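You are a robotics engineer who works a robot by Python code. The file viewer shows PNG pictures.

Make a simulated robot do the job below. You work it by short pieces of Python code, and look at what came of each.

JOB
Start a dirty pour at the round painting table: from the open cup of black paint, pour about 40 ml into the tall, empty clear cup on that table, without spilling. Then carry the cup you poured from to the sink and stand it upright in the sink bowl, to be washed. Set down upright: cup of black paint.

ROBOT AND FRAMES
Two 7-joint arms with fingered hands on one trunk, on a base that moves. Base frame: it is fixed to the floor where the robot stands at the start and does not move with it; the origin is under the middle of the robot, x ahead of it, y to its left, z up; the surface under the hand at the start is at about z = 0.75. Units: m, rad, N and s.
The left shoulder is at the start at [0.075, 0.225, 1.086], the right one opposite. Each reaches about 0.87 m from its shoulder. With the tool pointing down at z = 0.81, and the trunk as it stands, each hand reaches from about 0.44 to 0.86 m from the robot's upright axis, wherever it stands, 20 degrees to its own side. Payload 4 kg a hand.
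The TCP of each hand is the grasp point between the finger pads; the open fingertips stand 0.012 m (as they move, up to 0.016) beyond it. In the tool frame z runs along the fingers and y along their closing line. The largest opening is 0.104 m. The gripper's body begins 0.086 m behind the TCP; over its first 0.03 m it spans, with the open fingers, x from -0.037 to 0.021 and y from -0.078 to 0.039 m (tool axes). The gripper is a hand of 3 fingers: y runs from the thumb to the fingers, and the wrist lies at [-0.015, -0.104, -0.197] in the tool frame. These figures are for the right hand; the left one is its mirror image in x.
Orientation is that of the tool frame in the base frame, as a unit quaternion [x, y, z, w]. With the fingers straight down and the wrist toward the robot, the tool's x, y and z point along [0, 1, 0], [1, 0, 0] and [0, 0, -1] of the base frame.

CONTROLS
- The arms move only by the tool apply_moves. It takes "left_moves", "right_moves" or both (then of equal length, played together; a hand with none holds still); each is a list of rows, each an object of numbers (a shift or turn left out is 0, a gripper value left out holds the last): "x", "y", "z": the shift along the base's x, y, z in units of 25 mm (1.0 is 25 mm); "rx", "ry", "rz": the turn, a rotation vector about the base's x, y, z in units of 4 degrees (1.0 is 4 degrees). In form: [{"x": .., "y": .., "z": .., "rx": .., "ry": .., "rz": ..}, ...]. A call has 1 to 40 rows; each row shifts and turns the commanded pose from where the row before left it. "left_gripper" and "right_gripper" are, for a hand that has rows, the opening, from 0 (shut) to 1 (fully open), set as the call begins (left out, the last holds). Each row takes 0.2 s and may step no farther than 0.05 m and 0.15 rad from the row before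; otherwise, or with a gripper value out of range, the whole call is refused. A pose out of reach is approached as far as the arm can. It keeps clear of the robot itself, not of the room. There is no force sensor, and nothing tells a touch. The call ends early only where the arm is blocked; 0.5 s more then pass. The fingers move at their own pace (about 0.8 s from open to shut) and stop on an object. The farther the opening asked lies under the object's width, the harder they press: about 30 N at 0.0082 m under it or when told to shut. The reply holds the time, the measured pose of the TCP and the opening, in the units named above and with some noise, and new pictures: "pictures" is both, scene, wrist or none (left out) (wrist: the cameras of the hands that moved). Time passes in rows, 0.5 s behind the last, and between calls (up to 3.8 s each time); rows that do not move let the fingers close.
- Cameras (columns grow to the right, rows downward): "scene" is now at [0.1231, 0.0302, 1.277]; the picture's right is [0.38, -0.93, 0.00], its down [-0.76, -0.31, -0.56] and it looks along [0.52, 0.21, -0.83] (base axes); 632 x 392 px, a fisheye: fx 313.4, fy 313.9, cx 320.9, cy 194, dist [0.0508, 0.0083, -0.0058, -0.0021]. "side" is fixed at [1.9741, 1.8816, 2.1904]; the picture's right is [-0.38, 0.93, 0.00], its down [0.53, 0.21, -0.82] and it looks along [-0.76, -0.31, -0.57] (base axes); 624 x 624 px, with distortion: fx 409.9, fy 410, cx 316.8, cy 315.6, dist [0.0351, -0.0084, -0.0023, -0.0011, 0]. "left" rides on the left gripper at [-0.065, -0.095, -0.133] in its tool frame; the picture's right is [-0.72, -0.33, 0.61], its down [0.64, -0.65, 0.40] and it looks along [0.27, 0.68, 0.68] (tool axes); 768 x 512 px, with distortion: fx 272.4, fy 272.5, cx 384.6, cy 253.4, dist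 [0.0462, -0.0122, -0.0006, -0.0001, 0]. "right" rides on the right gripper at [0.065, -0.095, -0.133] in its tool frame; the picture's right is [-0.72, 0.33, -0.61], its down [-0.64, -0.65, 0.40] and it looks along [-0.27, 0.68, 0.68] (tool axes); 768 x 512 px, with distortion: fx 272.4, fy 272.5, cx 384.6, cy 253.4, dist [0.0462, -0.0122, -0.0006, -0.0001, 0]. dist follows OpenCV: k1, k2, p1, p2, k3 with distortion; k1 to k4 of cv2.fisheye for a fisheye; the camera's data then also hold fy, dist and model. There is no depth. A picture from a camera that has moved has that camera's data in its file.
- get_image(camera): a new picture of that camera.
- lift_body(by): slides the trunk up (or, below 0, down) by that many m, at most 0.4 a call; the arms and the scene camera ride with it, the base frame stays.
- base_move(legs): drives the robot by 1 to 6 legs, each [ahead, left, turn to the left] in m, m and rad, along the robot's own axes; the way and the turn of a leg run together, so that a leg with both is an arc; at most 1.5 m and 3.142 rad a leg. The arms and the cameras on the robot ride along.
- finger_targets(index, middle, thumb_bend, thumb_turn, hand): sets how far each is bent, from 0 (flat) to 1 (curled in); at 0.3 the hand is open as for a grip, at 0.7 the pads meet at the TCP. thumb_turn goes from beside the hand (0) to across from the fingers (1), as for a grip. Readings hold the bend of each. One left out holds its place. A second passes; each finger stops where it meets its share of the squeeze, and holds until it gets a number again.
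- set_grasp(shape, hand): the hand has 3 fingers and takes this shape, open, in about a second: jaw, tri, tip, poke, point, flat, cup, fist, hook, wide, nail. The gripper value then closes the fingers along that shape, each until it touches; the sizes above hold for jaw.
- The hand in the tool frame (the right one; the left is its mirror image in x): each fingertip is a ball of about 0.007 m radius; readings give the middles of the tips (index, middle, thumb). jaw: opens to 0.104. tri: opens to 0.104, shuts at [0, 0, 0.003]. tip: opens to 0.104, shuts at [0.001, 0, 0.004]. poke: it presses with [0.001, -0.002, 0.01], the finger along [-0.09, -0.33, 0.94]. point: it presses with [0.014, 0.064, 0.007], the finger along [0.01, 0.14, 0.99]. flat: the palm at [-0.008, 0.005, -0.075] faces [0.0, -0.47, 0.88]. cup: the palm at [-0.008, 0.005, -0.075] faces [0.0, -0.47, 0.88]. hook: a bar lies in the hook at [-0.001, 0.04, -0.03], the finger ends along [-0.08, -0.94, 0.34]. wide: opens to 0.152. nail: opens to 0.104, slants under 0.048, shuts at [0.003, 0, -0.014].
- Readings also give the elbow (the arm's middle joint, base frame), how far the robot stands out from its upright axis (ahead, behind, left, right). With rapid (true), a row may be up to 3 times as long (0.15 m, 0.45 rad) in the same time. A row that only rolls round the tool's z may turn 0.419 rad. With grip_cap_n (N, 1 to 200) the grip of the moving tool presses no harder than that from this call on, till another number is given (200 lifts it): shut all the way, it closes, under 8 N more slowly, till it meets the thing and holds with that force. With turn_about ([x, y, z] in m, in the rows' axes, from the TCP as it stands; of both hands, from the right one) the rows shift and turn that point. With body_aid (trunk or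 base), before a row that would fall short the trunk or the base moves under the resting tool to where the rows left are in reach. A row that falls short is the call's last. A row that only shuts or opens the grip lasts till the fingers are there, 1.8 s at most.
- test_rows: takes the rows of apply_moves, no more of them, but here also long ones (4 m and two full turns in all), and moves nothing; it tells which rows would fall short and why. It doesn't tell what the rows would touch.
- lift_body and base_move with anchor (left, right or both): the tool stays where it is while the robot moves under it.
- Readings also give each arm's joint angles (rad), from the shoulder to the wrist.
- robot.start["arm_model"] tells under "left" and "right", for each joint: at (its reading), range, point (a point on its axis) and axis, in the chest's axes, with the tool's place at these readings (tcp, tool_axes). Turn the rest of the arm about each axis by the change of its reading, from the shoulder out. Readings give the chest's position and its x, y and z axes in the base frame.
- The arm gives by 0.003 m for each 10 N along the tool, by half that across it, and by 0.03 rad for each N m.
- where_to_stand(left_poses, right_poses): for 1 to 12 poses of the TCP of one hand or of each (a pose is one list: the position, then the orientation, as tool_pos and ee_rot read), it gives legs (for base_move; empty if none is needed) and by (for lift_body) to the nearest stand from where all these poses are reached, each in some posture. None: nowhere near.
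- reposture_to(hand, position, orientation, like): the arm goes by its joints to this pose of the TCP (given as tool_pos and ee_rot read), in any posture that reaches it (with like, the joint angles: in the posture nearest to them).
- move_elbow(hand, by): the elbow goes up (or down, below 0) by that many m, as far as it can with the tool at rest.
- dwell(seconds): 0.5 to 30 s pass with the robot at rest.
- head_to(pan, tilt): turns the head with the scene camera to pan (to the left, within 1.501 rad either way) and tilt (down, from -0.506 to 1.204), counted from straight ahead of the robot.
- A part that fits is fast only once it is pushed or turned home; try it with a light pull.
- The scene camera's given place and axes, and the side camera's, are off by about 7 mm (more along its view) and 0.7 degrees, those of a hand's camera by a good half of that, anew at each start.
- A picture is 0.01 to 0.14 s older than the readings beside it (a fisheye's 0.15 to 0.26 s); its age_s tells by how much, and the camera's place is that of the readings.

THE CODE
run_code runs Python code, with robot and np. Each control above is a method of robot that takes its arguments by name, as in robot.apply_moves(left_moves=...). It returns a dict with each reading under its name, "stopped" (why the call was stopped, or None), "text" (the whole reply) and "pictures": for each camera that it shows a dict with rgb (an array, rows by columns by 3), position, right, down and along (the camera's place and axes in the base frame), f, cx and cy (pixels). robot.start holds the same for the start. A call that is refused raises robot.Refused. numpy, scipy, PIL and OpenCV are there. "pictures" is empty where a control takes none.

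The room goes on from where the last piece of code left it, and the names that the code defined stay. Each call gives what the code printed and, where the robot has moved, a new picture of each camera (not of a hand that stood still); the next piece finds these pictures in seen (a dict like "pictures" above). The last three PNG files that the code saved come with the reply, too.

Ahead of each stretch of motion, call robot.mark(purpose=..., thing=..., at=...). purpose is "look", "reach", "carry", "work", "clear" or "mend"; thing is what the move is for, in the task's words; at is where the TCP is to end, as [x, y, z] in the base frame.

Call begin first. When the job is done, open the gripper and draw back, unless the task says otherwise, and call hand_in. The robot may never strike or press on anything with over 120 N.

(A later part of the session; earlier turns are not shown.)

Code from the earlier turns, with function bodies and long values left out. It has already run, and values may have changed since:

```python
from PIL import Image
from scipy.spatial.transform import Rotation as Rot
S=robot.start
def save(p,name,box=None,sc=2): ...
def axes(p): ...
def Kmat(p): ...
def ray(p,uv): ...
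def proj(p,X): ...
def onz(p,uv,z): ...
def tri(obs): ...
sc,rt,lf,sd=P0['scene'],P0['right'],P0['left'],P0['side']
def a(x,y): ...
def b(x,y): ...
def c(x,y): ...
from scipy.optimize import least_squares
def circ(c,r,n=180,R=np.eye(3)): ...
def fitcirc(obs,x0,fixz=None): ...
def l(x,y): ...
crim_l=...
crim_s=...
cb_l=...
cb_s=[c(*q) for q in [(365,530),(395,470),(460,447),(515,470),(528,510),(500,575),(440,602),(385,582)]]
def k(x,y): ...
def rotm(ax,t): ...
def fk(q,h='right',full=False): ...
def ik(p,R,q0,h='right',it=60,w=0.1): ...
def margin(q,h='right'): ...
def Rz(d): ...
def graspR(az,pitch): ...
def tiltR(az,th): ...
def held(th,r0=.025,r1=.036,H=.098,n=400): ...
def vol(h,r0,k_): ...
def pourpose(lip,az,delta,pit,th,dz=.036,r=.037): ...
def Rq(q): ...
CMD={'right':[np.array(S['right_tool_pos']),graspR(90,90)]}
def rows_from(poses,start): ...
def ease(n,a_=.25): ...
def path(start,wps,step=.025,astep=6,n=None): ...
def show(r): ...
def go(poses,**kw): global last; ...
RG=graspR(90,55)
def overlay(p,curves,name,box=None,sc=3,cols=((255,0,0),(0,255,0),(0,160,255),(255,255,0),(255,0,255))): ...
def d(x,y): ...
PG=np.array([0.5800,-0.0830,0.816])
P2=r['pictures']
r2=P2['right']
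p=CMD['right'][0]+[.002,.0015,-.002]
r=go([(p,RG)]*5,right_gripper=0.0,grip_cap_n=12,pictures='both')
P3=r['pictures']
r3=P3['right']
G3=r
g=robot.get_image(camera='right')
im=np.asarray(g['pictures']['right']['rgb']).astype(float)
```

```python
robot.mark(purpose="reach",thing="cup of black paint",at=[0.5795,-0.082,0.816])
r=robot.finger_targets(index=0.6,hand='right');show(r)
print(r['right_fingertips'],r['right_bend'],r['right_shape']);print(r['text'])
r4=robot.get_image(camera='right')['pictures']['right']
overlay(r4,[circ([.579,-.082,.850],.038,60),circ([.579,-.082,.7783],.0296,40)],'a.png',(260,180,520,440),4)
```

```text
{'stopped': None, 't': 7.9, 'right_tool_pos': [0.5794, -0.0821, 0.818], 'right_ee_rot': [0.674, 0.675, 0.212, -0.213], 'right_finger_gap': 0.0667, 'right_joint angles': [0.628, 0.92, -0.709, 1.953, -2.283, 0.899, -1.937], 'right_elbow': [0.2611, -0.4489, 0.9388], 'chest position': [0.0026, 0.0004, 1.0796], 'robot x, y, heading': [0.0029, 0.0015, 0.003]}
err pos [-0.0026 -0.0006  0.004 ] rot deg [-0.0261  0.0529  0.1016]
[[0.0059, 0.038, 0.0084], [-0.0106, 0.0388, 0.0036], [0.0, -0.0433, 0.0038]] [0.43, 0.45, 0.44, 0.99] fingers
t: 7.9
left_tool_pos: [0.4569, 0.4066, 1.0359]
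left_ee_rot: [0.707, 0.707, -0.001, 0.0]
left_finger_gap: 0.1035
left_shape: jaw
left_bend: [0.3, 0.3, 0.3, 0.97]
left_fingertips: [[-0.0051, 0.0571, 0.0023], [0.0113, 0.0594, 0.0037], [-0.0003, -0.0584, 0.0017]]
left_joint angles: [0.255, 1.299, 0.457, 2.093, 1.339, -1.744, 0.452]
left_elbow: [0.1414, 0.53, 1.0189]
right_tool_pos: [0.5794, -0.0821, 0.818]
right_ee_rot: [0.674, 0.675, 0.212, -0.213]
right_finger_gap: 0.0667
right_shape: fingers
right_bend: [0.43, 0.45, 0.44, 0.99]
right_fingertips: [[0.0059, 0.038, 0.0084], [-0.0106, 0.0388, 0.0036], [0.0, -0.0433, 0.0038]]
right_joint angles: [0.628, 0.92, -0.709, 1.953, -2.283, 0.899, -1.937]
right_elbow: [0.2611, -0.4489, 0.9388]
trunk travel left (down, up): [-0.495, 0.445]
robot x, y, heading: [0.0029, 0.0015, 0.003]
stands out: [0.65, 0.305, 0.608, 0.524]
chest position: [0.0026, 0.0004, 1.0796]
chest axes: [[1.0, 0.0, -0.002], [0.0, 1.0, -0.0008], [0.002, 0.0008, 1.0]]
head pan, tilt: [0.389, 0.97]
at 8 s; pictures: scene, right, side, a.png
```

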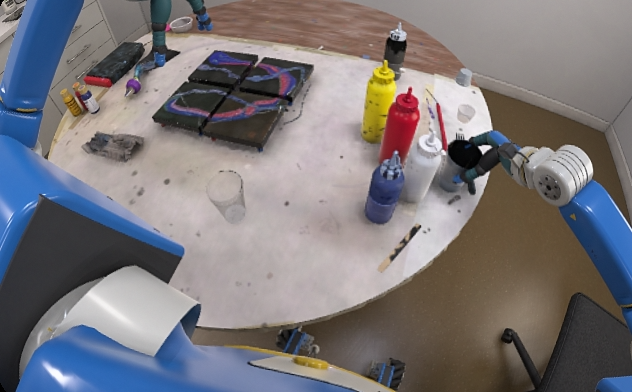

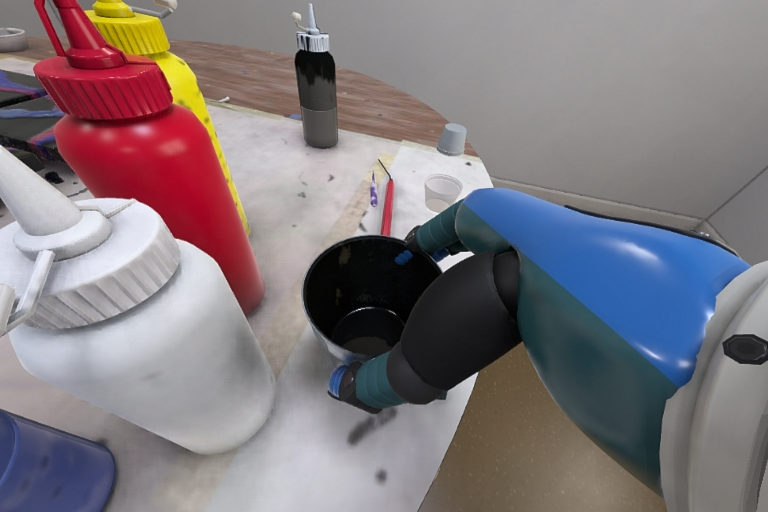

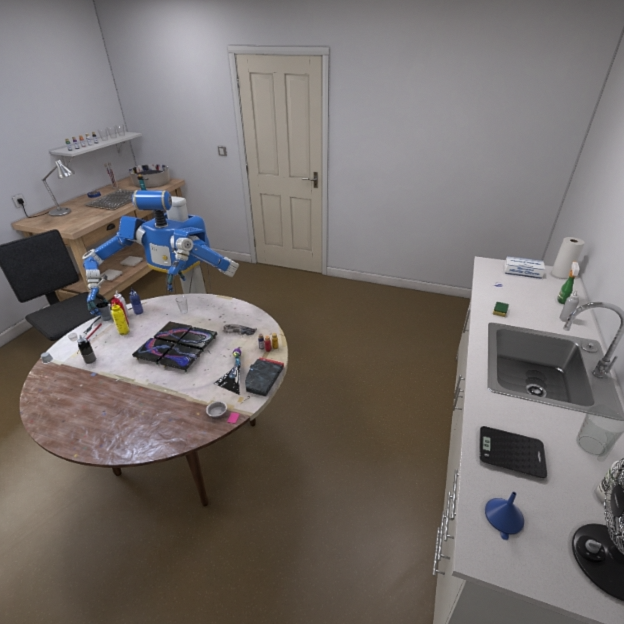

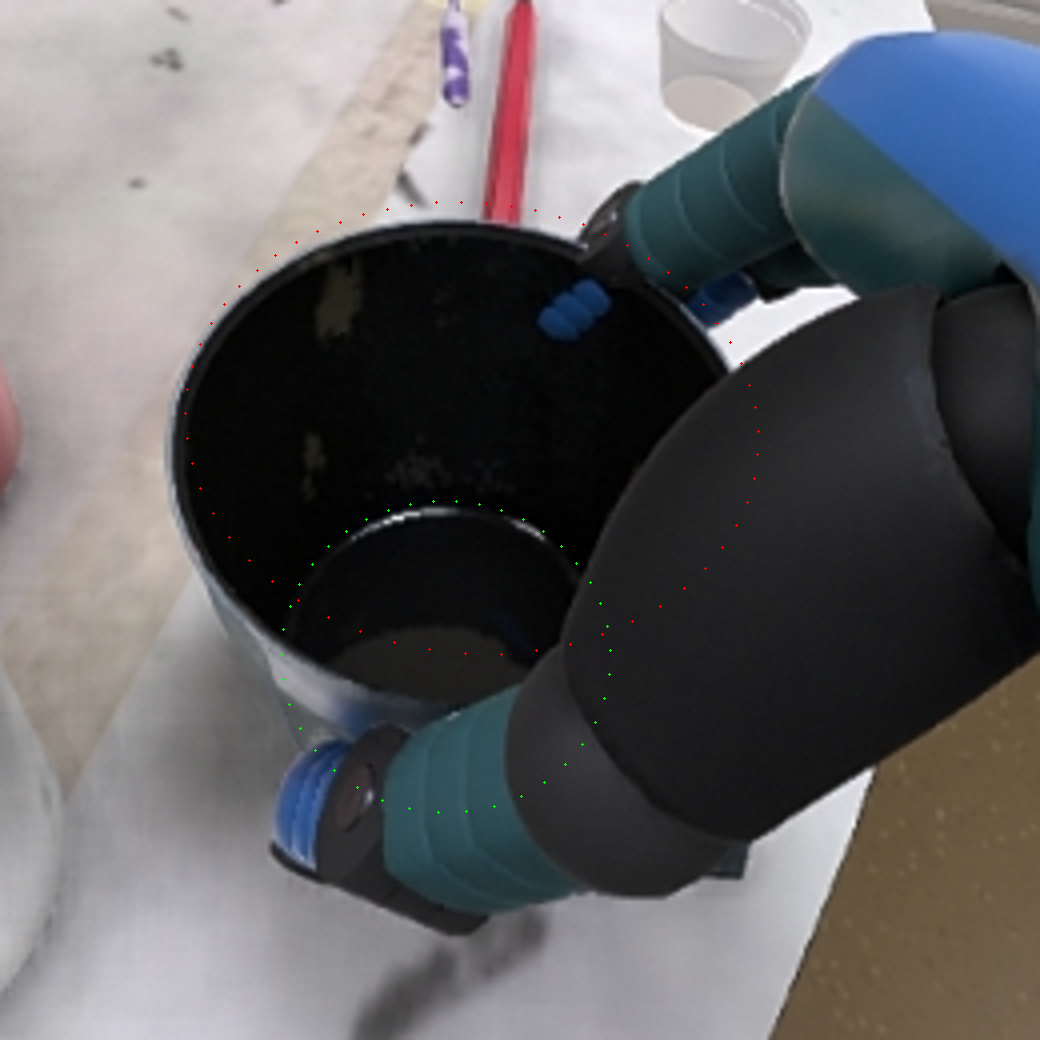

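```python
r=robot.finger_targets(index=0.6,middle=0.6,thumb_bend=0.6,hand='right');show(r)
print(r['right_fingertips'],r['right_bend'],r['right_shape'])
r5=robot.get_image(camera='right')['pictures']['right']
overlay(r5,[circ([.579,-.082,.850],.038,60),circ([.579,-.082,.7783],.0296,40)],'a.png',(260,180,520,440),4)
```

```text
{'stopped': None, 't': 8.8, 'right_tool_pos': [0.5792, -0.0821, 0.8178], 'right_ee_rot': [0.674, 0.675, 0.211, -0.214], 'right_finger_gap': 0.0603, 'right_joint angles': [0.628, 0.92, -0.709, 1.953, -2.283, 0.899, -1.937], 'right_elbow': [0.2611, -0.4489, 0.9388], 'chest position': [0.0026, 0.0004, 1.0796], 'robot x, y, heading': [0.0029, 0.0015, 0.003]}
err pos [-0.0028 -0.0006  0.0038] rot deg [-0.0261  0.2074  0.1504]
[[0.0069, 0.0344, 0.0067], [-0.0113, 0.0331, 0.0046], [0.0012, -0.0406, 0.0021]] [0.47, 0.5, 0.44, 0.99] fingers
at 9 s; pictures: scene, right, side, a.png
```

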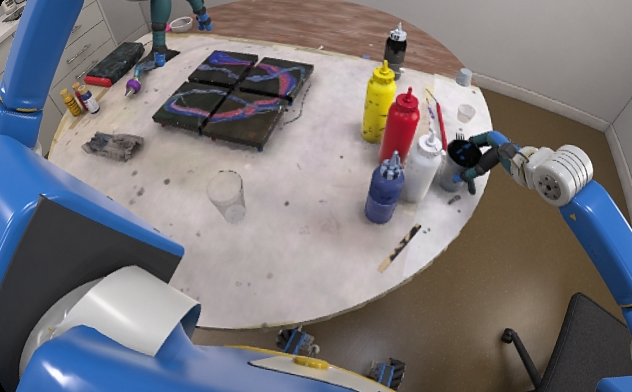

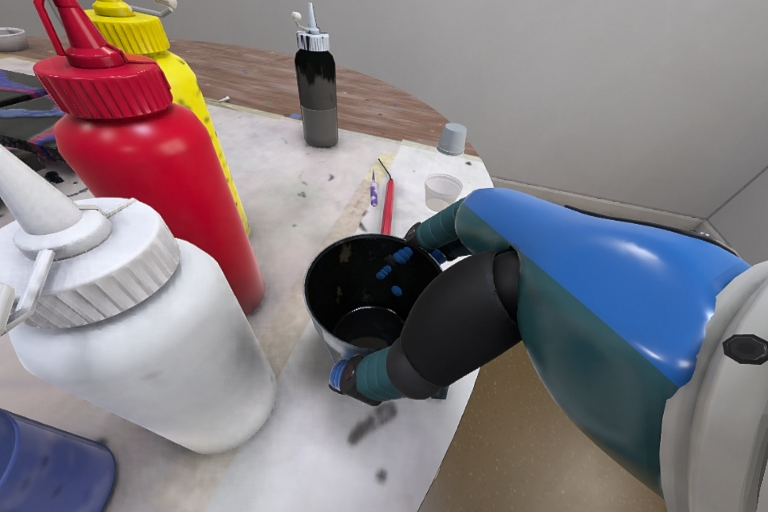

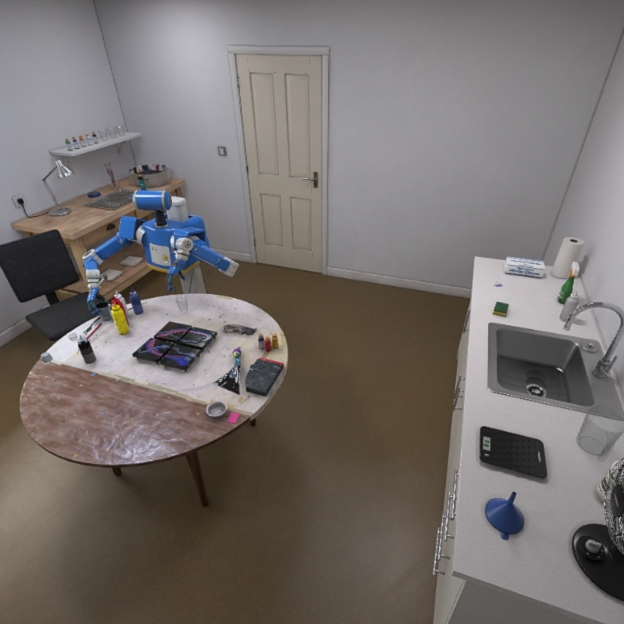

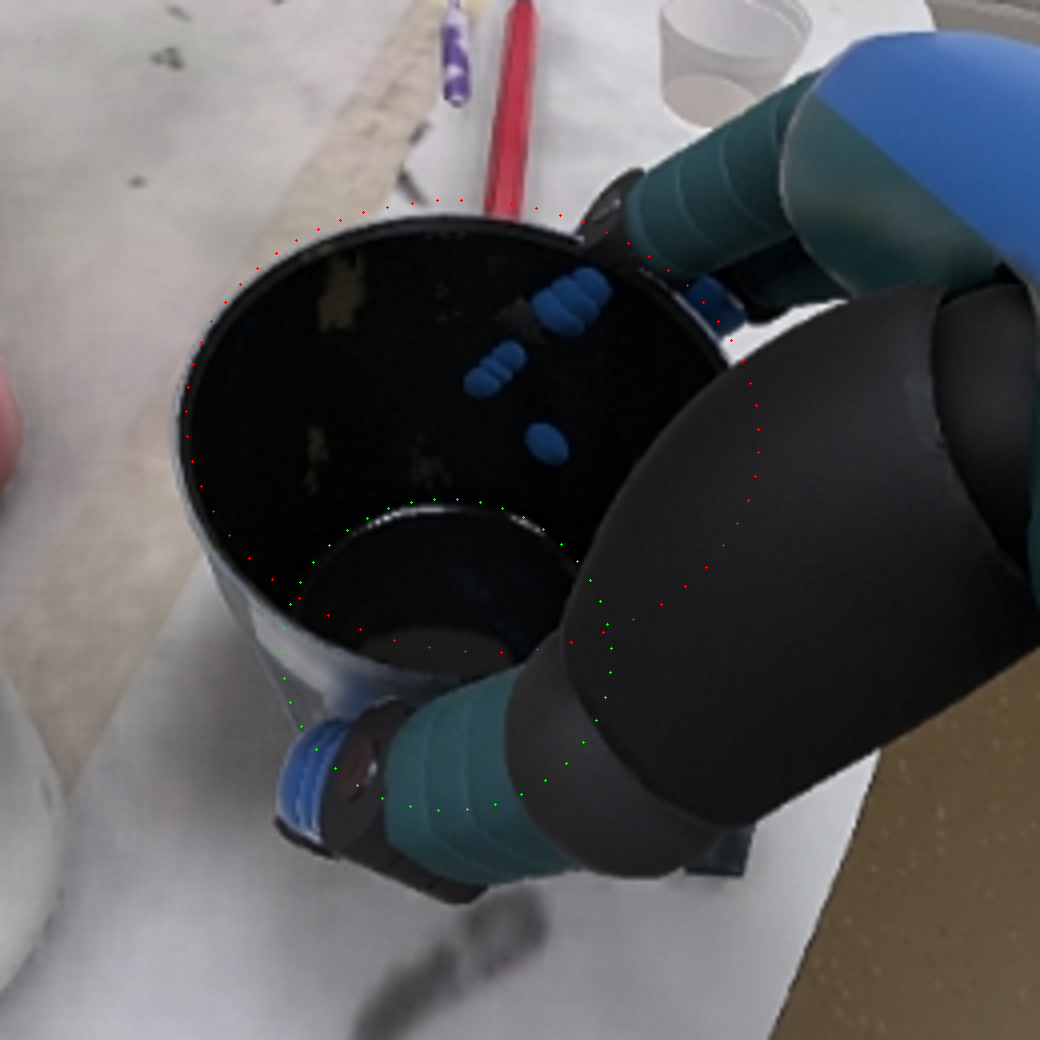

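```python
p=CMD['right'][0]
robot.mark(purpose="carry",thing="cup of black paint",at=[0.575,-0.09,1.045])
r=go(path(CMD['right'],[(p+[0,-.002,.04],RG),(p+[-.004,-.008,.228],RG)],step=.022),pictures='both')
print(r['right_fingertips'],r['right_bend'],r['right_shape'])
r6=r['pictures']['right'];G6=r
dp=np.array(r['right_tool_pos'])-[0.5792,-0.0821,0.8178]
overlay(r6,[circ(np.array([.579,-.082,.850])+dp,.038,60),circ(np.array([.579,-.082,.7783])+dp,.0296,40)],'a.png',(260,180,520,440),4)
save(r['pictures']['scene'],'b.png',(450,20,632,200),5)
save(r['pictures']['side'],'c.png',(50,200,150,330),8)
```

```text
{'stopped': None, 't': 11.8, 'right_tool_pos': [0.5765, -0.0903, 1.0445], 'right_ee_rot': [0.674, 0.675, 0.211, -0.214], 'right_finger_gap': 0.0603, 'right_joint angles': [1.021, 1.052, -0.511, 1.995, -1.868, 1.26, -1.888], 'right_elbow': [0.3097, -0.4524, 1.0496], 'chest position': [0.0026, 0.0005, 1.0776], 'robot x, y, heading': [0.0029, 0.0015, 0.003]}
err pos [-0.0015 -0.0008  0.0025] rot deg [-0.0261  0.2074  0.1504]
[[0.0069, 0.0344, 0.0067], [-0.0117, 0.0321, 0.0058], [0.0001, -0.0402, 0.0033]] [0.47, 0.5, 0.44, 0.99] fingers
Traceback (most recent call last):
  File "code15", line 10, in <module>
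    save(r['pictures']['side'],'c.png',(50,200,150,330),8)
         ~~~~~~~~~~~~~^^^^^^^^
KeyError: 'side'
at 12 s; pictures: scene, right, side, a.png, b.png
```

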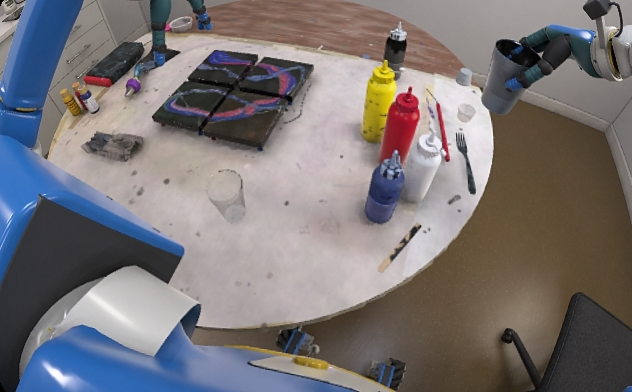

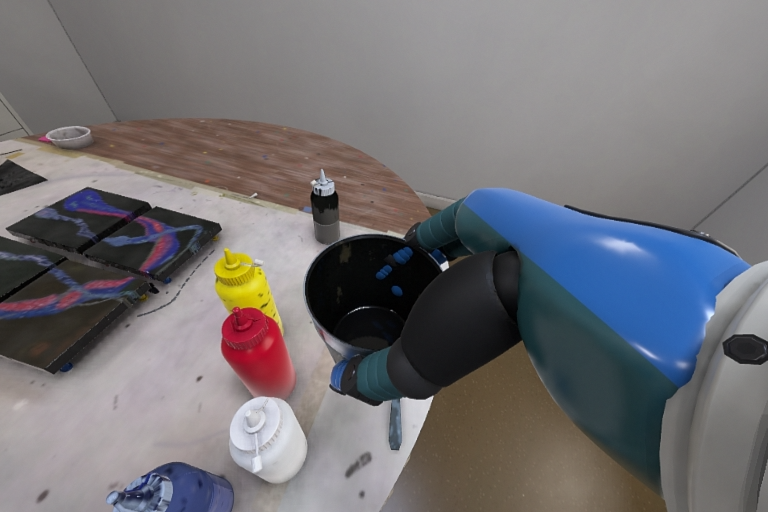

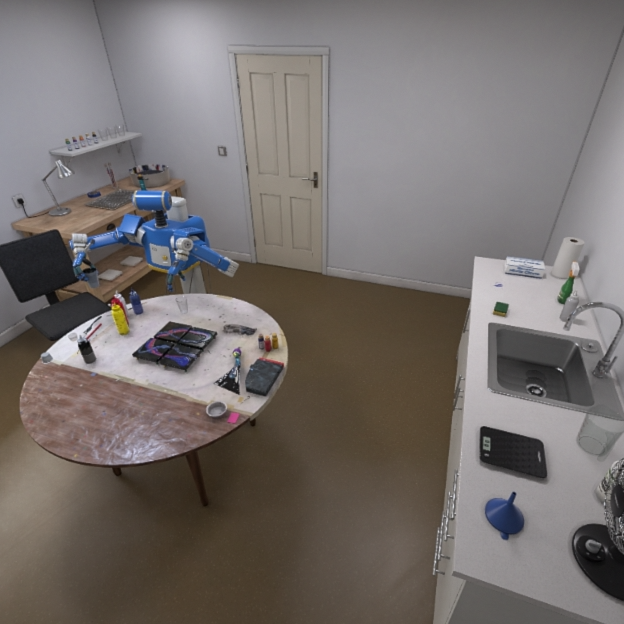

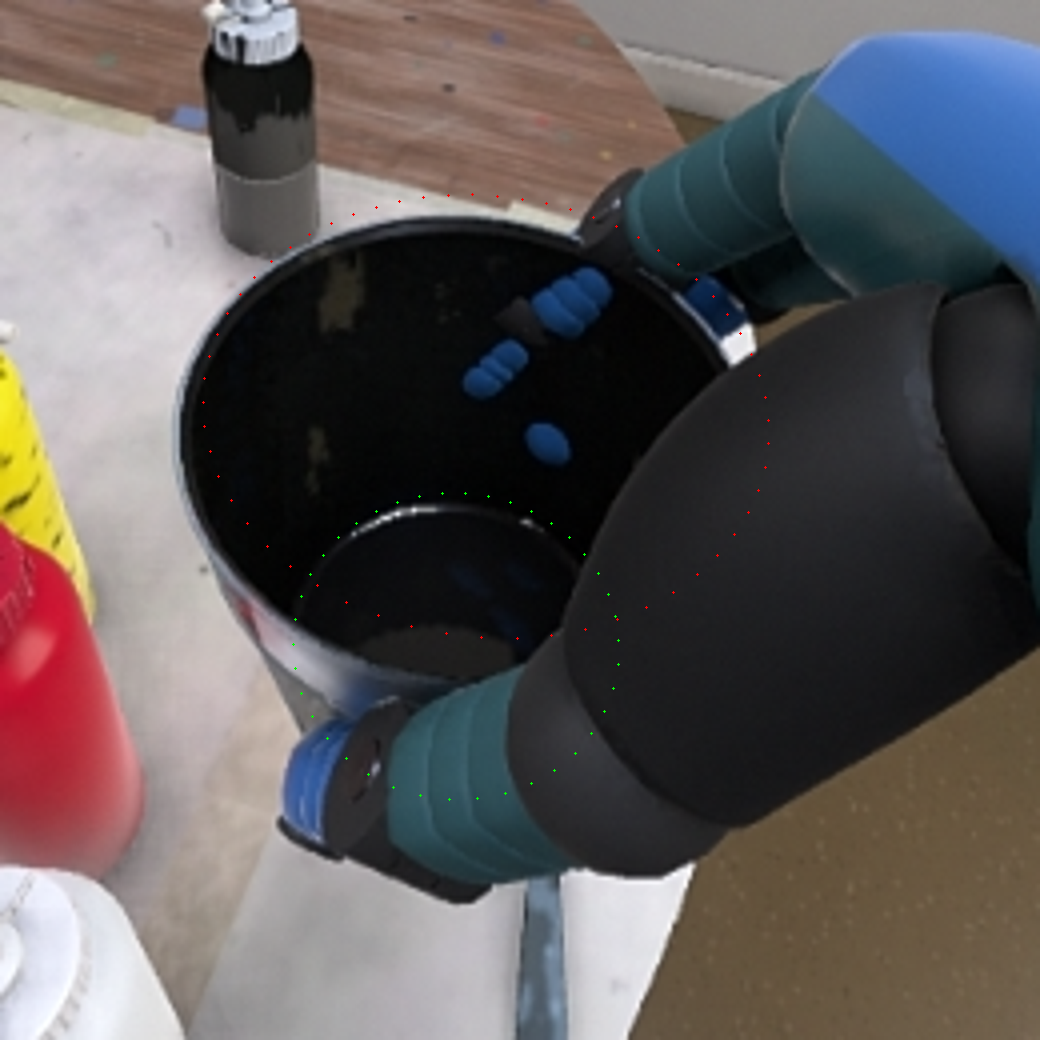

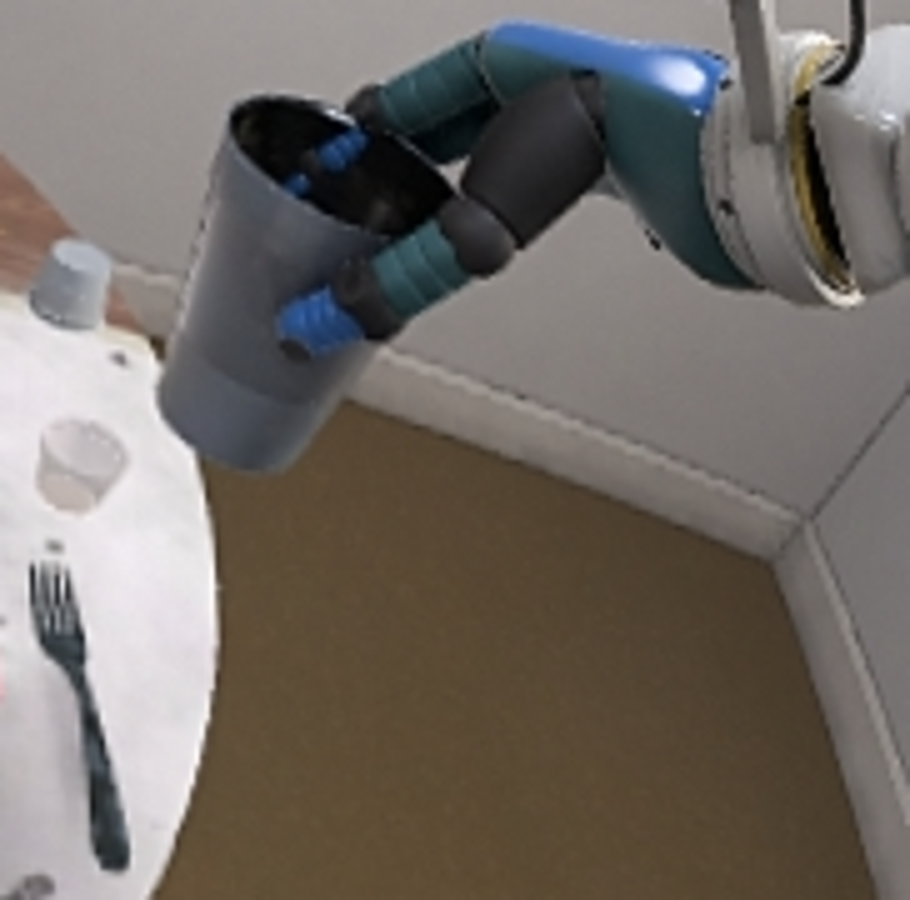

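```python
P6=r['pictures']
robot.mark(purpose="carry",thing="cup of black paint",at=[0.356,0.16,1.045])
r=robot.base_move(legs=[[-0.22,0.25,0.0]]);print(r['text'])
B1=r
```

```text
t: 14.6
left_tool_pos: [0.2393, 0.6617, 1.0374]
left_ee_rot: [0.708, 0.706, -0.002, 0.0]
left_finger_gap: 0.1035
left_shape: jaw
left_bend: [0.3, 0.3, 0.3, 0.97]
left_fingertips: [[-0.0051, 0.0571, 0.0023], [0.0113, 0.0594, 0.0037], [-0.0003, -0.0584, 0.0017]]
left_joint angles: [0.257, 1.3, 0.457, 2.091, 1.342, -1.745, 0.452]
left_elbow: [-0.0744, 0.7877, 1.0174]
right_tool_pos: [0.3566, 0.1633, 1.0454]
right_ee_rot: [0.675, 0.674, 0.211, -0.214]
right_finger_gap: 0.0598
right_shape: fingers
right_bend: [0.47, 0.5, 0.44, 0.99]
right_fingertips: [[0.0069, 0.0344, 0.0067], [-0.0117, 0.0321, 0.0058], [0.0001, -0.0402, 0.0033]]
right_joint angles: [1.021, 1.052, -0.511, 1.995, -1.868, 1.26, -1.888]
right_elbow: [0.0895, -0.1978, 1.0481]
trunk travel left (down, up): [-0.494, 0.446]
robot x, y, heading: [-0.2188, 0.2562, -0.003]
stands out: [0.642, 0.329, 0.608, 0.529]
chest position: [-0.2175, 0.2547, 1.0773]
chest axes: [[1.0, -0.0018, -0.0026], [0.0018, 1.0, -0.0008], [0.0026, 0.0008, 1.0]]
head pan, tilt: [0.389, 0.97]
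at 15 s; pictures: scene, right, left, side
```

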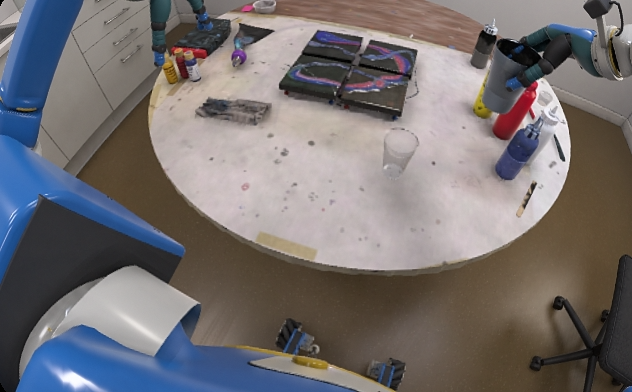

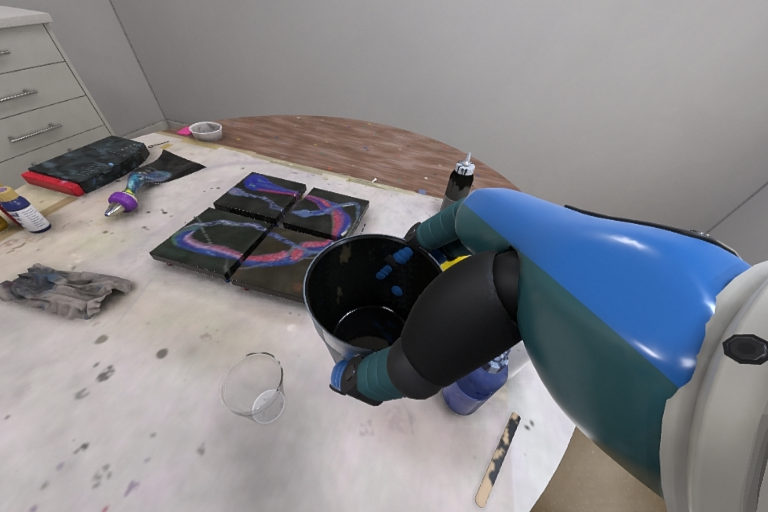

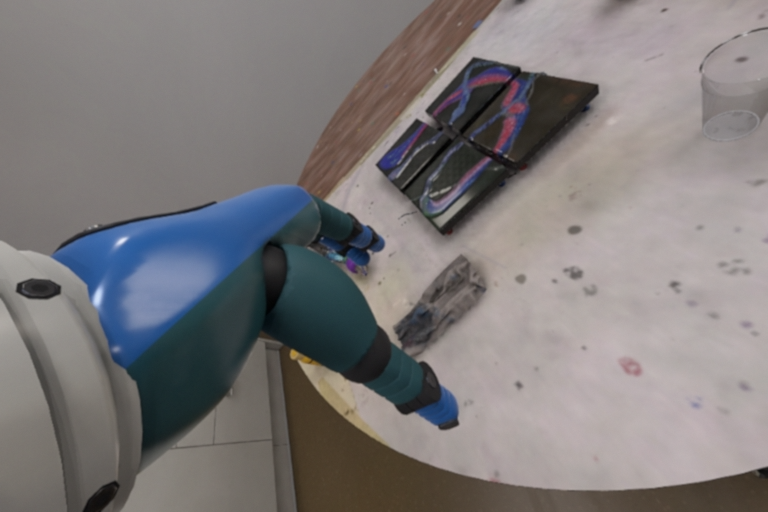

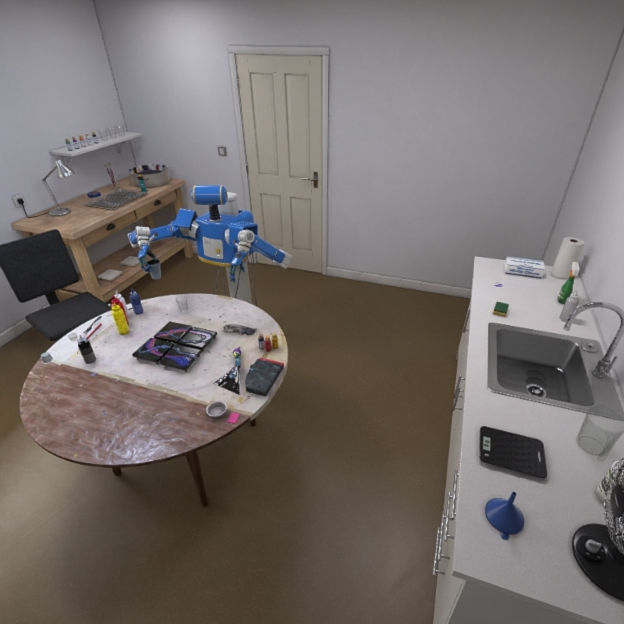

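```python
P7=dict(seen)
def enh(p,name,box,sc,lo=None,hi=None,gam=1):
    im=np.asarray(p['rgb']).astype(float)[box[1]:box[3],box[0]:box[2]]
    lo=np.percentile(im,.3) if lo is None else lo; hi=np.percentile(im,99.9) if hi is None else hi
    im=np.clip((im-lo)/(hi-lo),0,1)**gam*255
    Image.fromarray(im.astype(np.uint8)).resize((int(im.shape[1]*sc),int(im.shape[0]*sc)),Image.BICUBIC).save(name)
enh(P7['right'],'a.png',(205,340,305,440),10)
enh(P7['left'],'b.png',(668,15,768,155),7)
enh(P7['scene'],'c.png',(365,115,435,195),12)
```

```text
at 15 s; pictures: a.png, b.png, c.png
```

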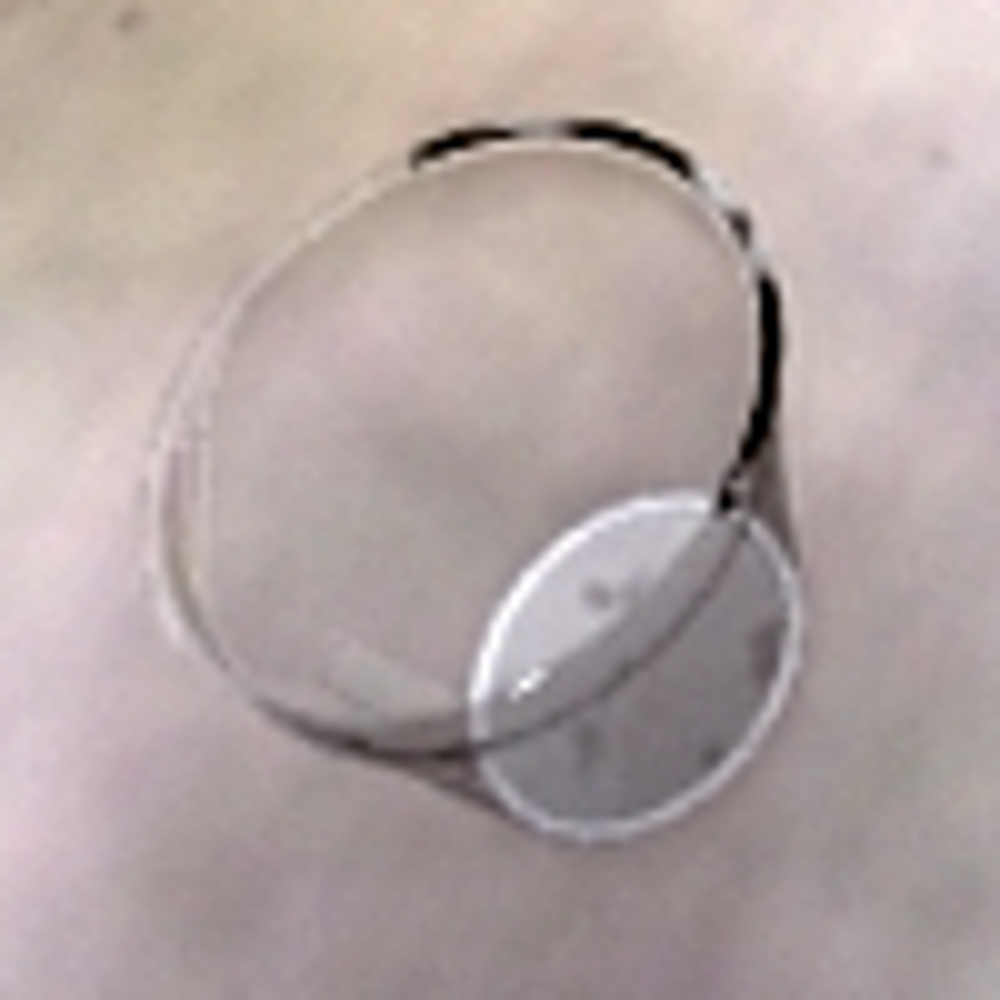

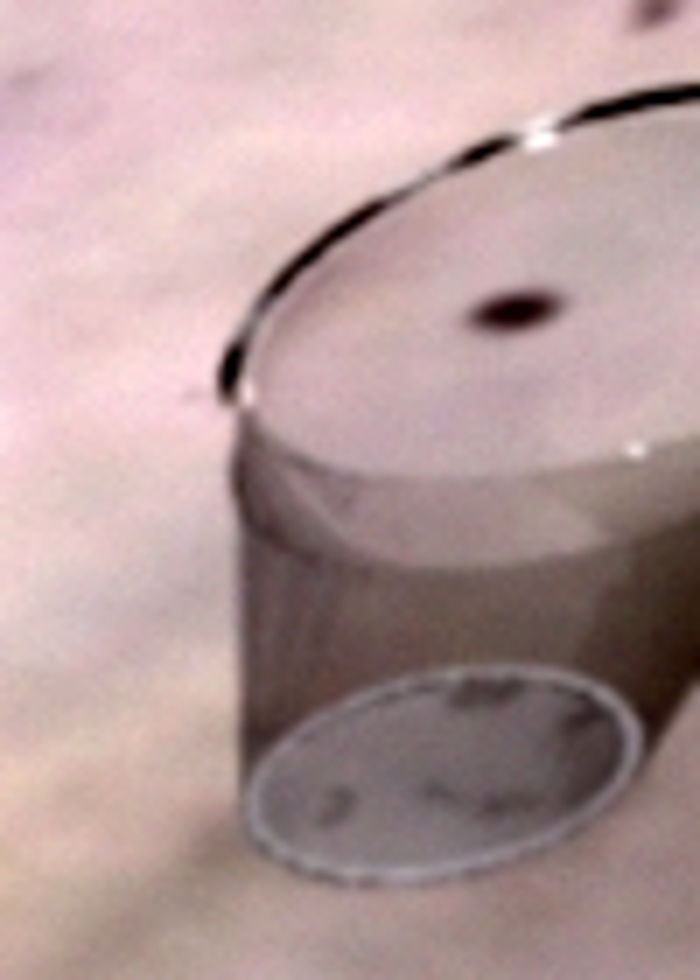

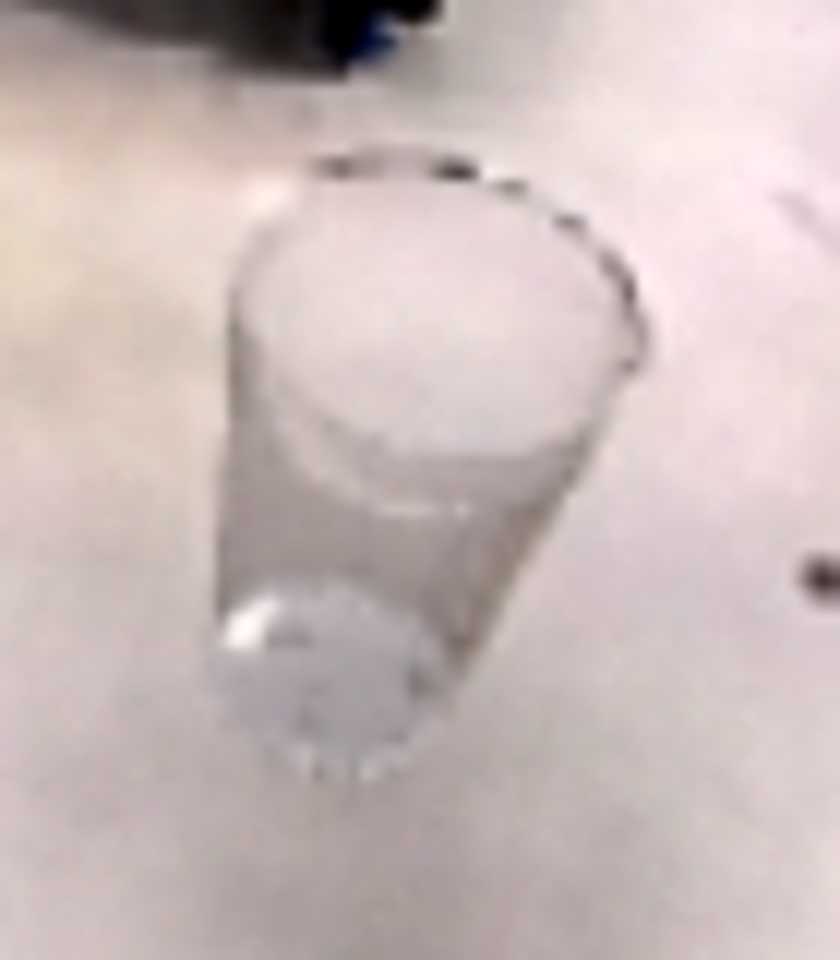

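```python
def mk(box,s): return lambda L:[(box[0]+(x+.5)/s-.5,box[1]+(y+.5)/s-.5) for x,y in L]
R7,L7,S7=P7['right'],P7['left'],P7['scene']
fr=mk((205,340),10);fl=mk((668,15),7);fs=mk((365,115),12)
rimR=fr([(420,157),(480,135),(590,128),(680,163),(738,222),(770,310),(765,410),(730,500),(650,605),(530,695),(420,730),(300,715),(200,650),(158,530),(180,400),(240,290),(330,205)])
baseR=fr([(470,710),(495,615),(570,530),(680,492),(760,520),(802,610),(780,700),(700,795),(590,840),(505,805)])
rimL=fl([(228,380),(270,290),(360,215),(480,152),(620,105),(690,93),(270,440),(350,472),(460,478),(640,450)])
baseL=fl([(243,810),(290,738),(400,682),(520,662),(610,682),(645,745),(600,805),(500,860),(380,885),(280,865)])
rimS=fs([(335,168),(455,168),(565,220),(630,295),(635,360),(560,445),(470,460),(370,440),(280,380),(235,295)])
baseS=fs([(212,660),(250,595),(330,578),(410,615),(455,690),(420,750),(345,780),(260,745)])
print('rim R+L',fitcirc([(R7,rimR),(L7,rimL)],[.34,.3,.85,.03]))
print('rim R+L+L0',fitcirc([(R7,rimR),(L7,rimL),(lf,crim_l)],[.34,.3,.85,.03]))
print('rim L+L0',fitcirc([(L7,rimL),(lf,crim_l)],[.34,.3,.85,.03]))
print('rim S+S0',fitcirc([(S7,rimS),(sc,crim_s)],[.34,.3,.85,.03]))
print('base R+L',fitcirc([(R7,baseR),(L7,baseL)],[.34,.3,.75,.02]))
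print('base L+L0',fitcirc([(lf,cb_l),(L7,baseL)],[.34,.3,.75,.02]))
print('base S+S0',fitcirc([(sc,cb_s),(S7,baseS)],[.34,.3,.75,.02]))
for n,p_,bb,rr in (('R',R7,baseR,rimR),('L',L7,baseL,rimL),('L0',lf,cb_l,crim_l),('S',S7,baseS,rimS)):
    xb=fitcirc([(p_,bb)],[.34,.3,.75,.02],.751)[0]
    print(n,'base',xb,[fitcirc([(p_,rr)],[.34,.3,.85,.03],z)[0] for z in (.84,.845,.85)])
```

```text
rim R+L (array([0.3364, 0.2963, 0.8487, 0.0327]), np.float64(0.0006260429398086404))
rim R+L+L0 (array([0.3372, 0.2961, 0.8482, 0.0325]), np.float64(0.0008549871860759656))
rim L+L0 (array([0.3385, 0.2961, 0.8476, 0.0321]), np.float64(0.0003328285225469178))
rim S+S0 (array([0.3425, 0.2995, 0.8494, 0.0327]), np.float64(0.000736146932594824))
base R+L (array([0.3365, 0.297 , 0.7554, 0.0214]), np.float64(0.0007579907378408372))
base L+L0 (array([0.3381, 0.2957, 0.7534, 0.0213]), np.float64(0.0005445776472071741))
base S+S0 (array([0.3397, 0.2996, 0.7588, 0.0217]), np.float64(0.0009157861618099557))
R base [0.3364 0.2983 0.751  0.0215] [array([0.3378, 0.3002, 0.84  , 0.0334]), array([0.3368, 0.2979, 0.845 , 0.033 ]), array([0.3357, 0.2956, 0.85  , 0.0325])]
L base [0.3394 0.2941 0.751  0.0217] [array([0.343 , 0.2889, 0.84  , 0.033 ]), array([0.34  , 0.2936, 0.845 , 0.0325]), array([0.337 , 0.2982, 0.85  , 0.032 ])]
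L0 base [0.3379 0.2953 0.751  0.0211] [array([0.338 , 0.295 , 0.84  , 0.0328]), array([0.3384, 0.2958, 0.845 , 0.0323]), array([0.3388, 0.2965, 0.85  , 0.0318])]
S base [0.3456 0.2993 0.751  0.0223] [array([0.3519, 0.2995, 0.84  , 0.0335]), array([0.3467, 0.2993, 0.845 , 0.0331]), array([0.3416, 0.2991, 0.85  , 0.0327])]
at 15 s; pictures: none, as the robot has not moved
```

```python
# wrist camera in the tool frame
RT=np.array([[-0.72,0.33,-0.61],[-0.64,-0.65,0.40],[-0.27,0.68,0.68]])
A_=np.mean([axes(p_)@Rq(g_['right_ee_rot']) for p_,g_ in ((r3,G3),(r6,G6),(R7,B1),(rt,S))],0);print(A_)
A_=Rot.from_matrix(A_).as_matrix()
def toolcam(p): 
    q=dict(p);q['position']=np.array([.065,-.095,-.133]);q['right'],q['down'],q['along']=A_;return q
f4=mk((260,180),4)
rimH=f4([(179,440),(190,377),(229,311),(293,259),(371,229),(460,219),(560,235),(686,322),(724,370),(194,516),(238,585),(300,636),(370,664),(440,680)])
liqH=f4([(300,605),(325,562),(365,527),(410,510),(450,507),(527,522),(575,560)])
def fithold(p,rimH,liqH=None,x0=None,Rtool=None):
    tc=toolcam(p);o=tc['position']
    def res(x):
        Rc=Rot.from_rotvec([x[3],x[4],0]).as_matrix()
        n=RG.T@Rc[:,2];c_=x[:3]
        D=ray(tc,np.array(rimH));Q=o+D*((c_-o)@n/(D@n))[:,None]
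        out=list(np.linalg.norm(Q-c_,axis=1)-.0372)
        if liqH is not None:
            c2=c_-.0717*n;n2=RG.T@[0,0,1.]
            D=ray(tc,np.array(liqH));Q=o+D*((c2-o)@n2/(D@n2))[:,None]
            out+=list(np.linalg.norm(Q-c2,axis=1)-.0296)
        return np.r_[out,.002*x[3:]]
    r_=least_squares(res,np.r_[RG.T@[0,0,.033],0,0]);x=r_.x
    print('rim centre (upright axes)',RG@x[:3],'tilt deg',np.degrees(x[3:]),'rms',np.std(r_.fun))
    return x[:3],RG.T@Rot.from_rotvec([x[3],x[4],0]).as_matrix()
HC,HR=fithold(r6,rimH,liqH); _=fithold(r6,rimH)
def cupcurves(ptool,Rtool):
    c_=np.array(ptool)+Rtool@HC;Rc=Rtool@HR
    return [circ(c_,.0378,48,Rc),circ(c_-.1*Rc[:,2],.0265,36,Rc)]
overlay(S7,cupcurves(B1['right_tool_pos'],Rq(B1['right_ee_rot'])),'a.png',(460,20,580,130),8)
overlay(toolcam(R7),cupcurves([0,0,0],np.eye(3)),'b.png',(260,180,520,440),4)
```

```text
[[-0.7193  0.3265 -0.6131]
 [-0.6408 -0.6527  0.4042]
 [-0.2682  0.6836  0.6788]]
rim centre (upright axes) [-0.0058  0.0023  0.0304] tilt deg [-1.7129 -2.7028] rms 0.00027632241263921106
rim centre (upright axes) [-0.0064  0.0015  0.0312] tilt deg [ 0.1524 -1.7486] rms 0.00019181250257223868
at 15 s; pictures: a.png, b.png
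```

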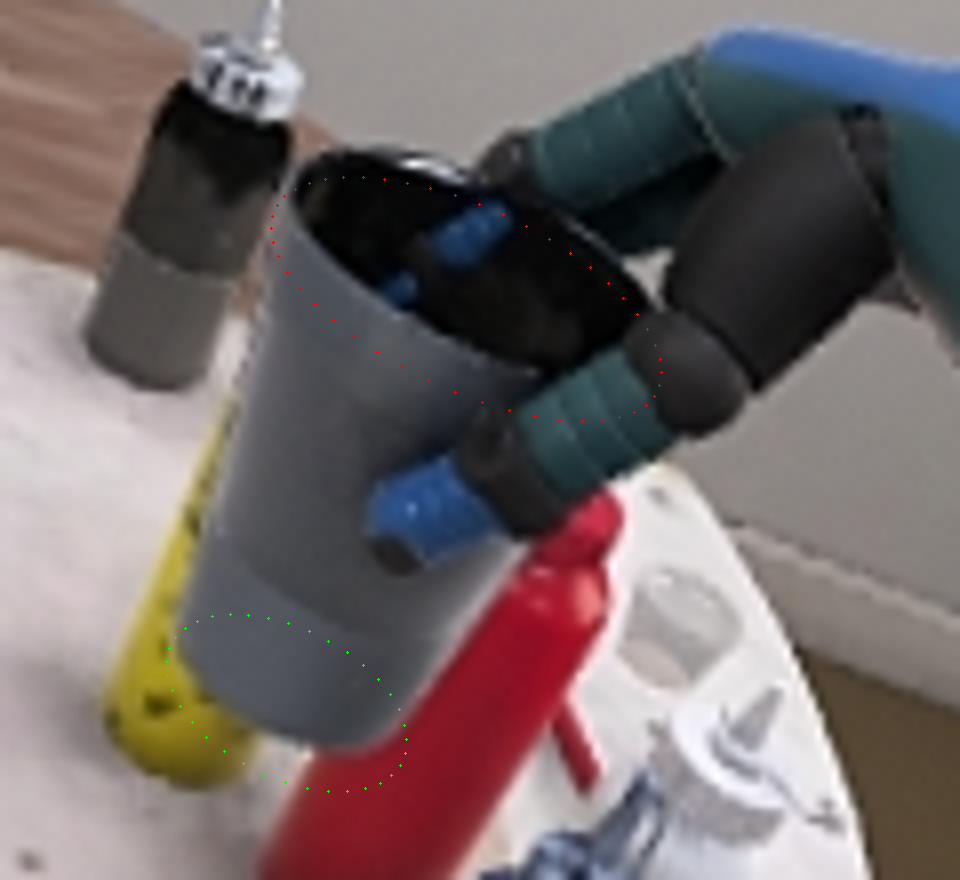

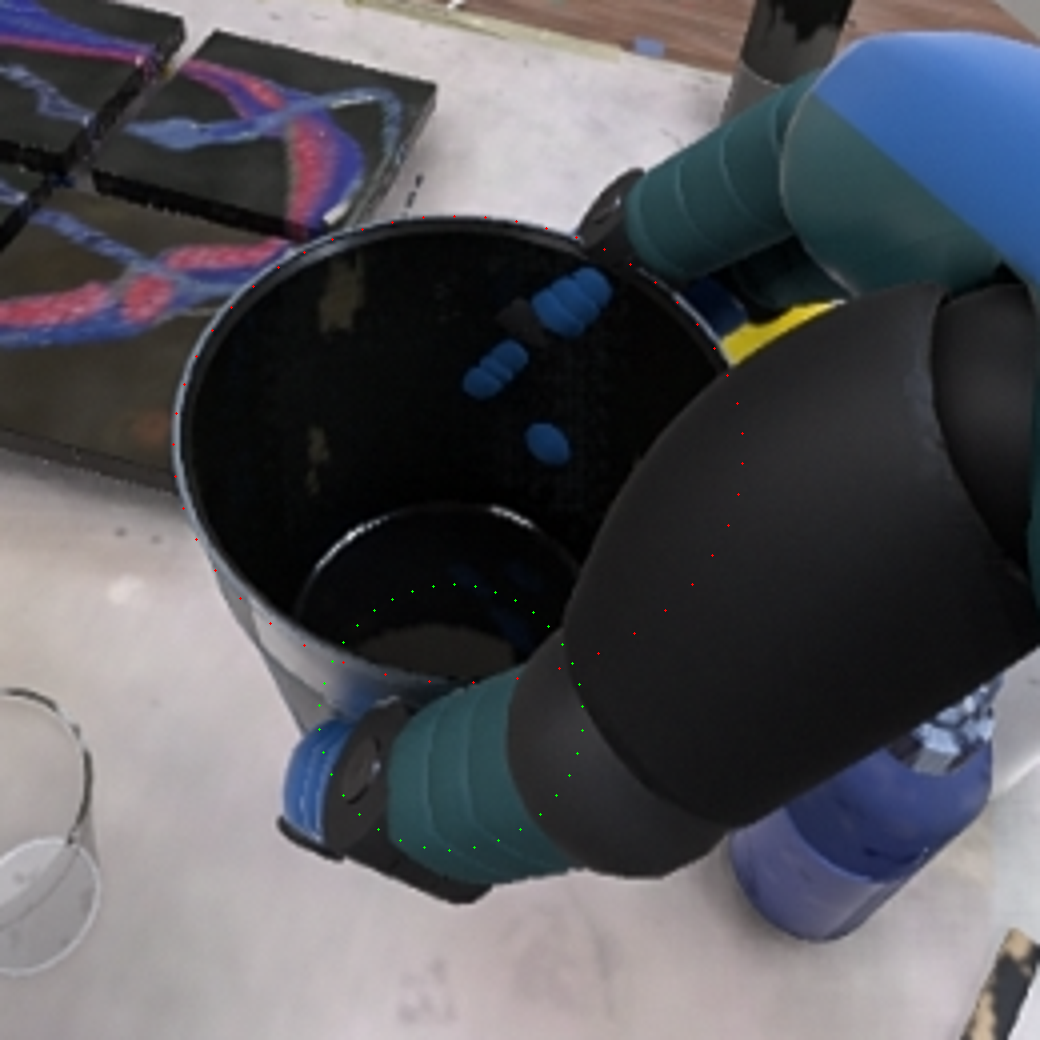

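```python
CC=np.array([.337,.297,.847])
HC=RG.T@np.array([-.006,.002,.0308]); HR=RG.T@Rot.from_rotvec(np.radians([-1.0,-2.3,0])).as_matrix()
def cup_pose(lip,th,az=90,yaw=0):
    Rc=tiltR(az,th)@Rz(yaw); Rt_=Rc@HR.T
    dl=tiltR(az,th)@np.array([np.cos(np.radians(az)),np.sin(np.radians(az)),0])
    c_=np.array(lip)-.037*dl
    return c_-Rt_@HC,Rt_
def cup_state(p,R):
    c_=np.array(p)+R@HC;n=R@HR[:,2];dn=np.array([0,0,-1.])+n*n[2];dn/=np.linalg.norm(dn)
    return c_+.037*dn,np.degrees(np.arccos(n[2]))
def clear(p,R):
    c_=np.array(p)+R@HC;Rc=R@HR
    pts=np.vstack([circ(c_-h*Rc[:,2],.038-.115*h,48,Rc) for h in np.linspace(0,.1,21)])
    rim=circ(CC,.033,90)
    return np.linalg.norm(pts[:,None]-rim[None],axis=2).min()
CMD['right']=[np.array(B1['right_tool_pos']),Rq(B1['right_ee_rot'])]
LIP=np.array([.337,.288,.867])
wps=[cup_pose([.343,.255,.98],25),cup_pose([.338,.282,.895],50),cup_pose(LIP,61)]
ps=path(CMD['right'],wps,step=.022,astep=4.5)
for p,R in ps: print(p,cup_state(p,R),round(clear(p,R),4))
t=robot.test_rows(right_moves=rows_from(ps+[cup_pose(LIP,70),cup_pose(LIP,80)],CMD['right']));print(t['text'])
print([(t,round(held(t,.027,.0363,.098),1)) for t in range(60,84,1)])
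```

```text
[0.3561 0.1658 1.0413] (array([0.3256, 0.196 , 1.0702]), np.float64(2.9181796557951403)) 0.1445
[0.3551 0.1704 1.0338] (array([0.3355, 0.2084, 1.0615]), np.float64(4.675217106298345)) 0.1362
[0.3538 0.177  1.0229] (array([0.341 , 0.2184, 1.0485]), np.float64(7.641186682032028)) 0.1247
[0.3521 0.1852 1.009 ] (array([0.3432, 0.2289, 1.0315]), np.float64(11.720985810625958)) 0.1106
[0.3505 0.193  0.9953] (array([0.3436, 0.2384, 1.0145]), np.float64(15.969442064638148)) 0.0977
[0.3491 0.2001 0.9821] (array([0.3434, 0.2469, 0.9979]), np.float64(20.23991435454668)) 0.0867
[0.3479 0.2064 0.9695] (array([0.343 , 0.2542, 0.9818]), np.float64(24.520902264556923)) 0.0777
[0.3468 0.2119 0.9573] (array([0.342 , 0.2606, 0.966 ]), np.float64(28.819903508588936)) 0.0708
[0.3458 0.217  0.9454] (array([0.341 , 0.2661, 0.9504]), np.float64(33.12070256797562)) 0.0634
[0.3448 0.2216 0.9339] (array([0.3401, 0.271 , 0.9352]), np.float64(37.42150162736233)) 0.0553
[0.344  0.2259 0.923 ] (array([0.3392, 0.2752, 0.9206]), np.float64(41.722300686749044)) 0.0465
[0.3433 0.2299 0.9129] (array([0.3385, 0.279 , 0.9068]), np.float64(46.02309974613572)) 0.0375
[0.3427 0.2338 0.9039] (array([0.338 , 0.2822, 0.8941]), np.float64(50.323898805522425)) 0.0285
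[0.3423 0.2373 0.896 ] (array([0.3375, 0.2849, 0.8827]), np.float64(54.51085318392536)) 0.0202
[0.342  0.2398 0.8907] (array([0.3372, 0.2866, 0.8748]), np.float64(57.68585484247261)) 0.0144
[0.3418 0.2414 0.8873] (array([0.3371, 0.2875, 0.8696]), np.float64(59.84890378116415)) 0.0104
[0.3418 0.2422 0.8856] (array([0.337, 0.288, 0.867]), np.float64(61.0)) 0.0084
every row is in reach
right fingertips at the last pose, as now bent (base frame): [[0.375, 0.25, 0.888], [0.374, 0.237, 0.903], [0.301, 0.25, 0.897]]
[(60, np.float64(104.4)), (61, np.float64(98.4)), (62, np.float64(92.5)), (63, np.float64(86.6)), (64, np.float64(80.9)), (65, np.float64(75.2)), (66, np.float64(69.7)), (67, np.float64(64.3)), (68, np.float64(59.0)), (69, np.float64(53.8)), (70, np.float64(48.8)), (71, np.float64(44.0)), (72, np.float64(39.3)), (73, np.float64(34.8)), (74, np.float64(30.4)), (75, np.float64(26.3)), (76, np.float64(22.3)), (77, np.float64(18.6)), (78, np.float64(15.1)), (79, np.float64(11.8)), (80, np.float64(8.8)), (81, np.float64(6.1)), (82, np.float64(3.7)), (83, np.float64(1.8))]
at 15 s; pictures: scene, side
```

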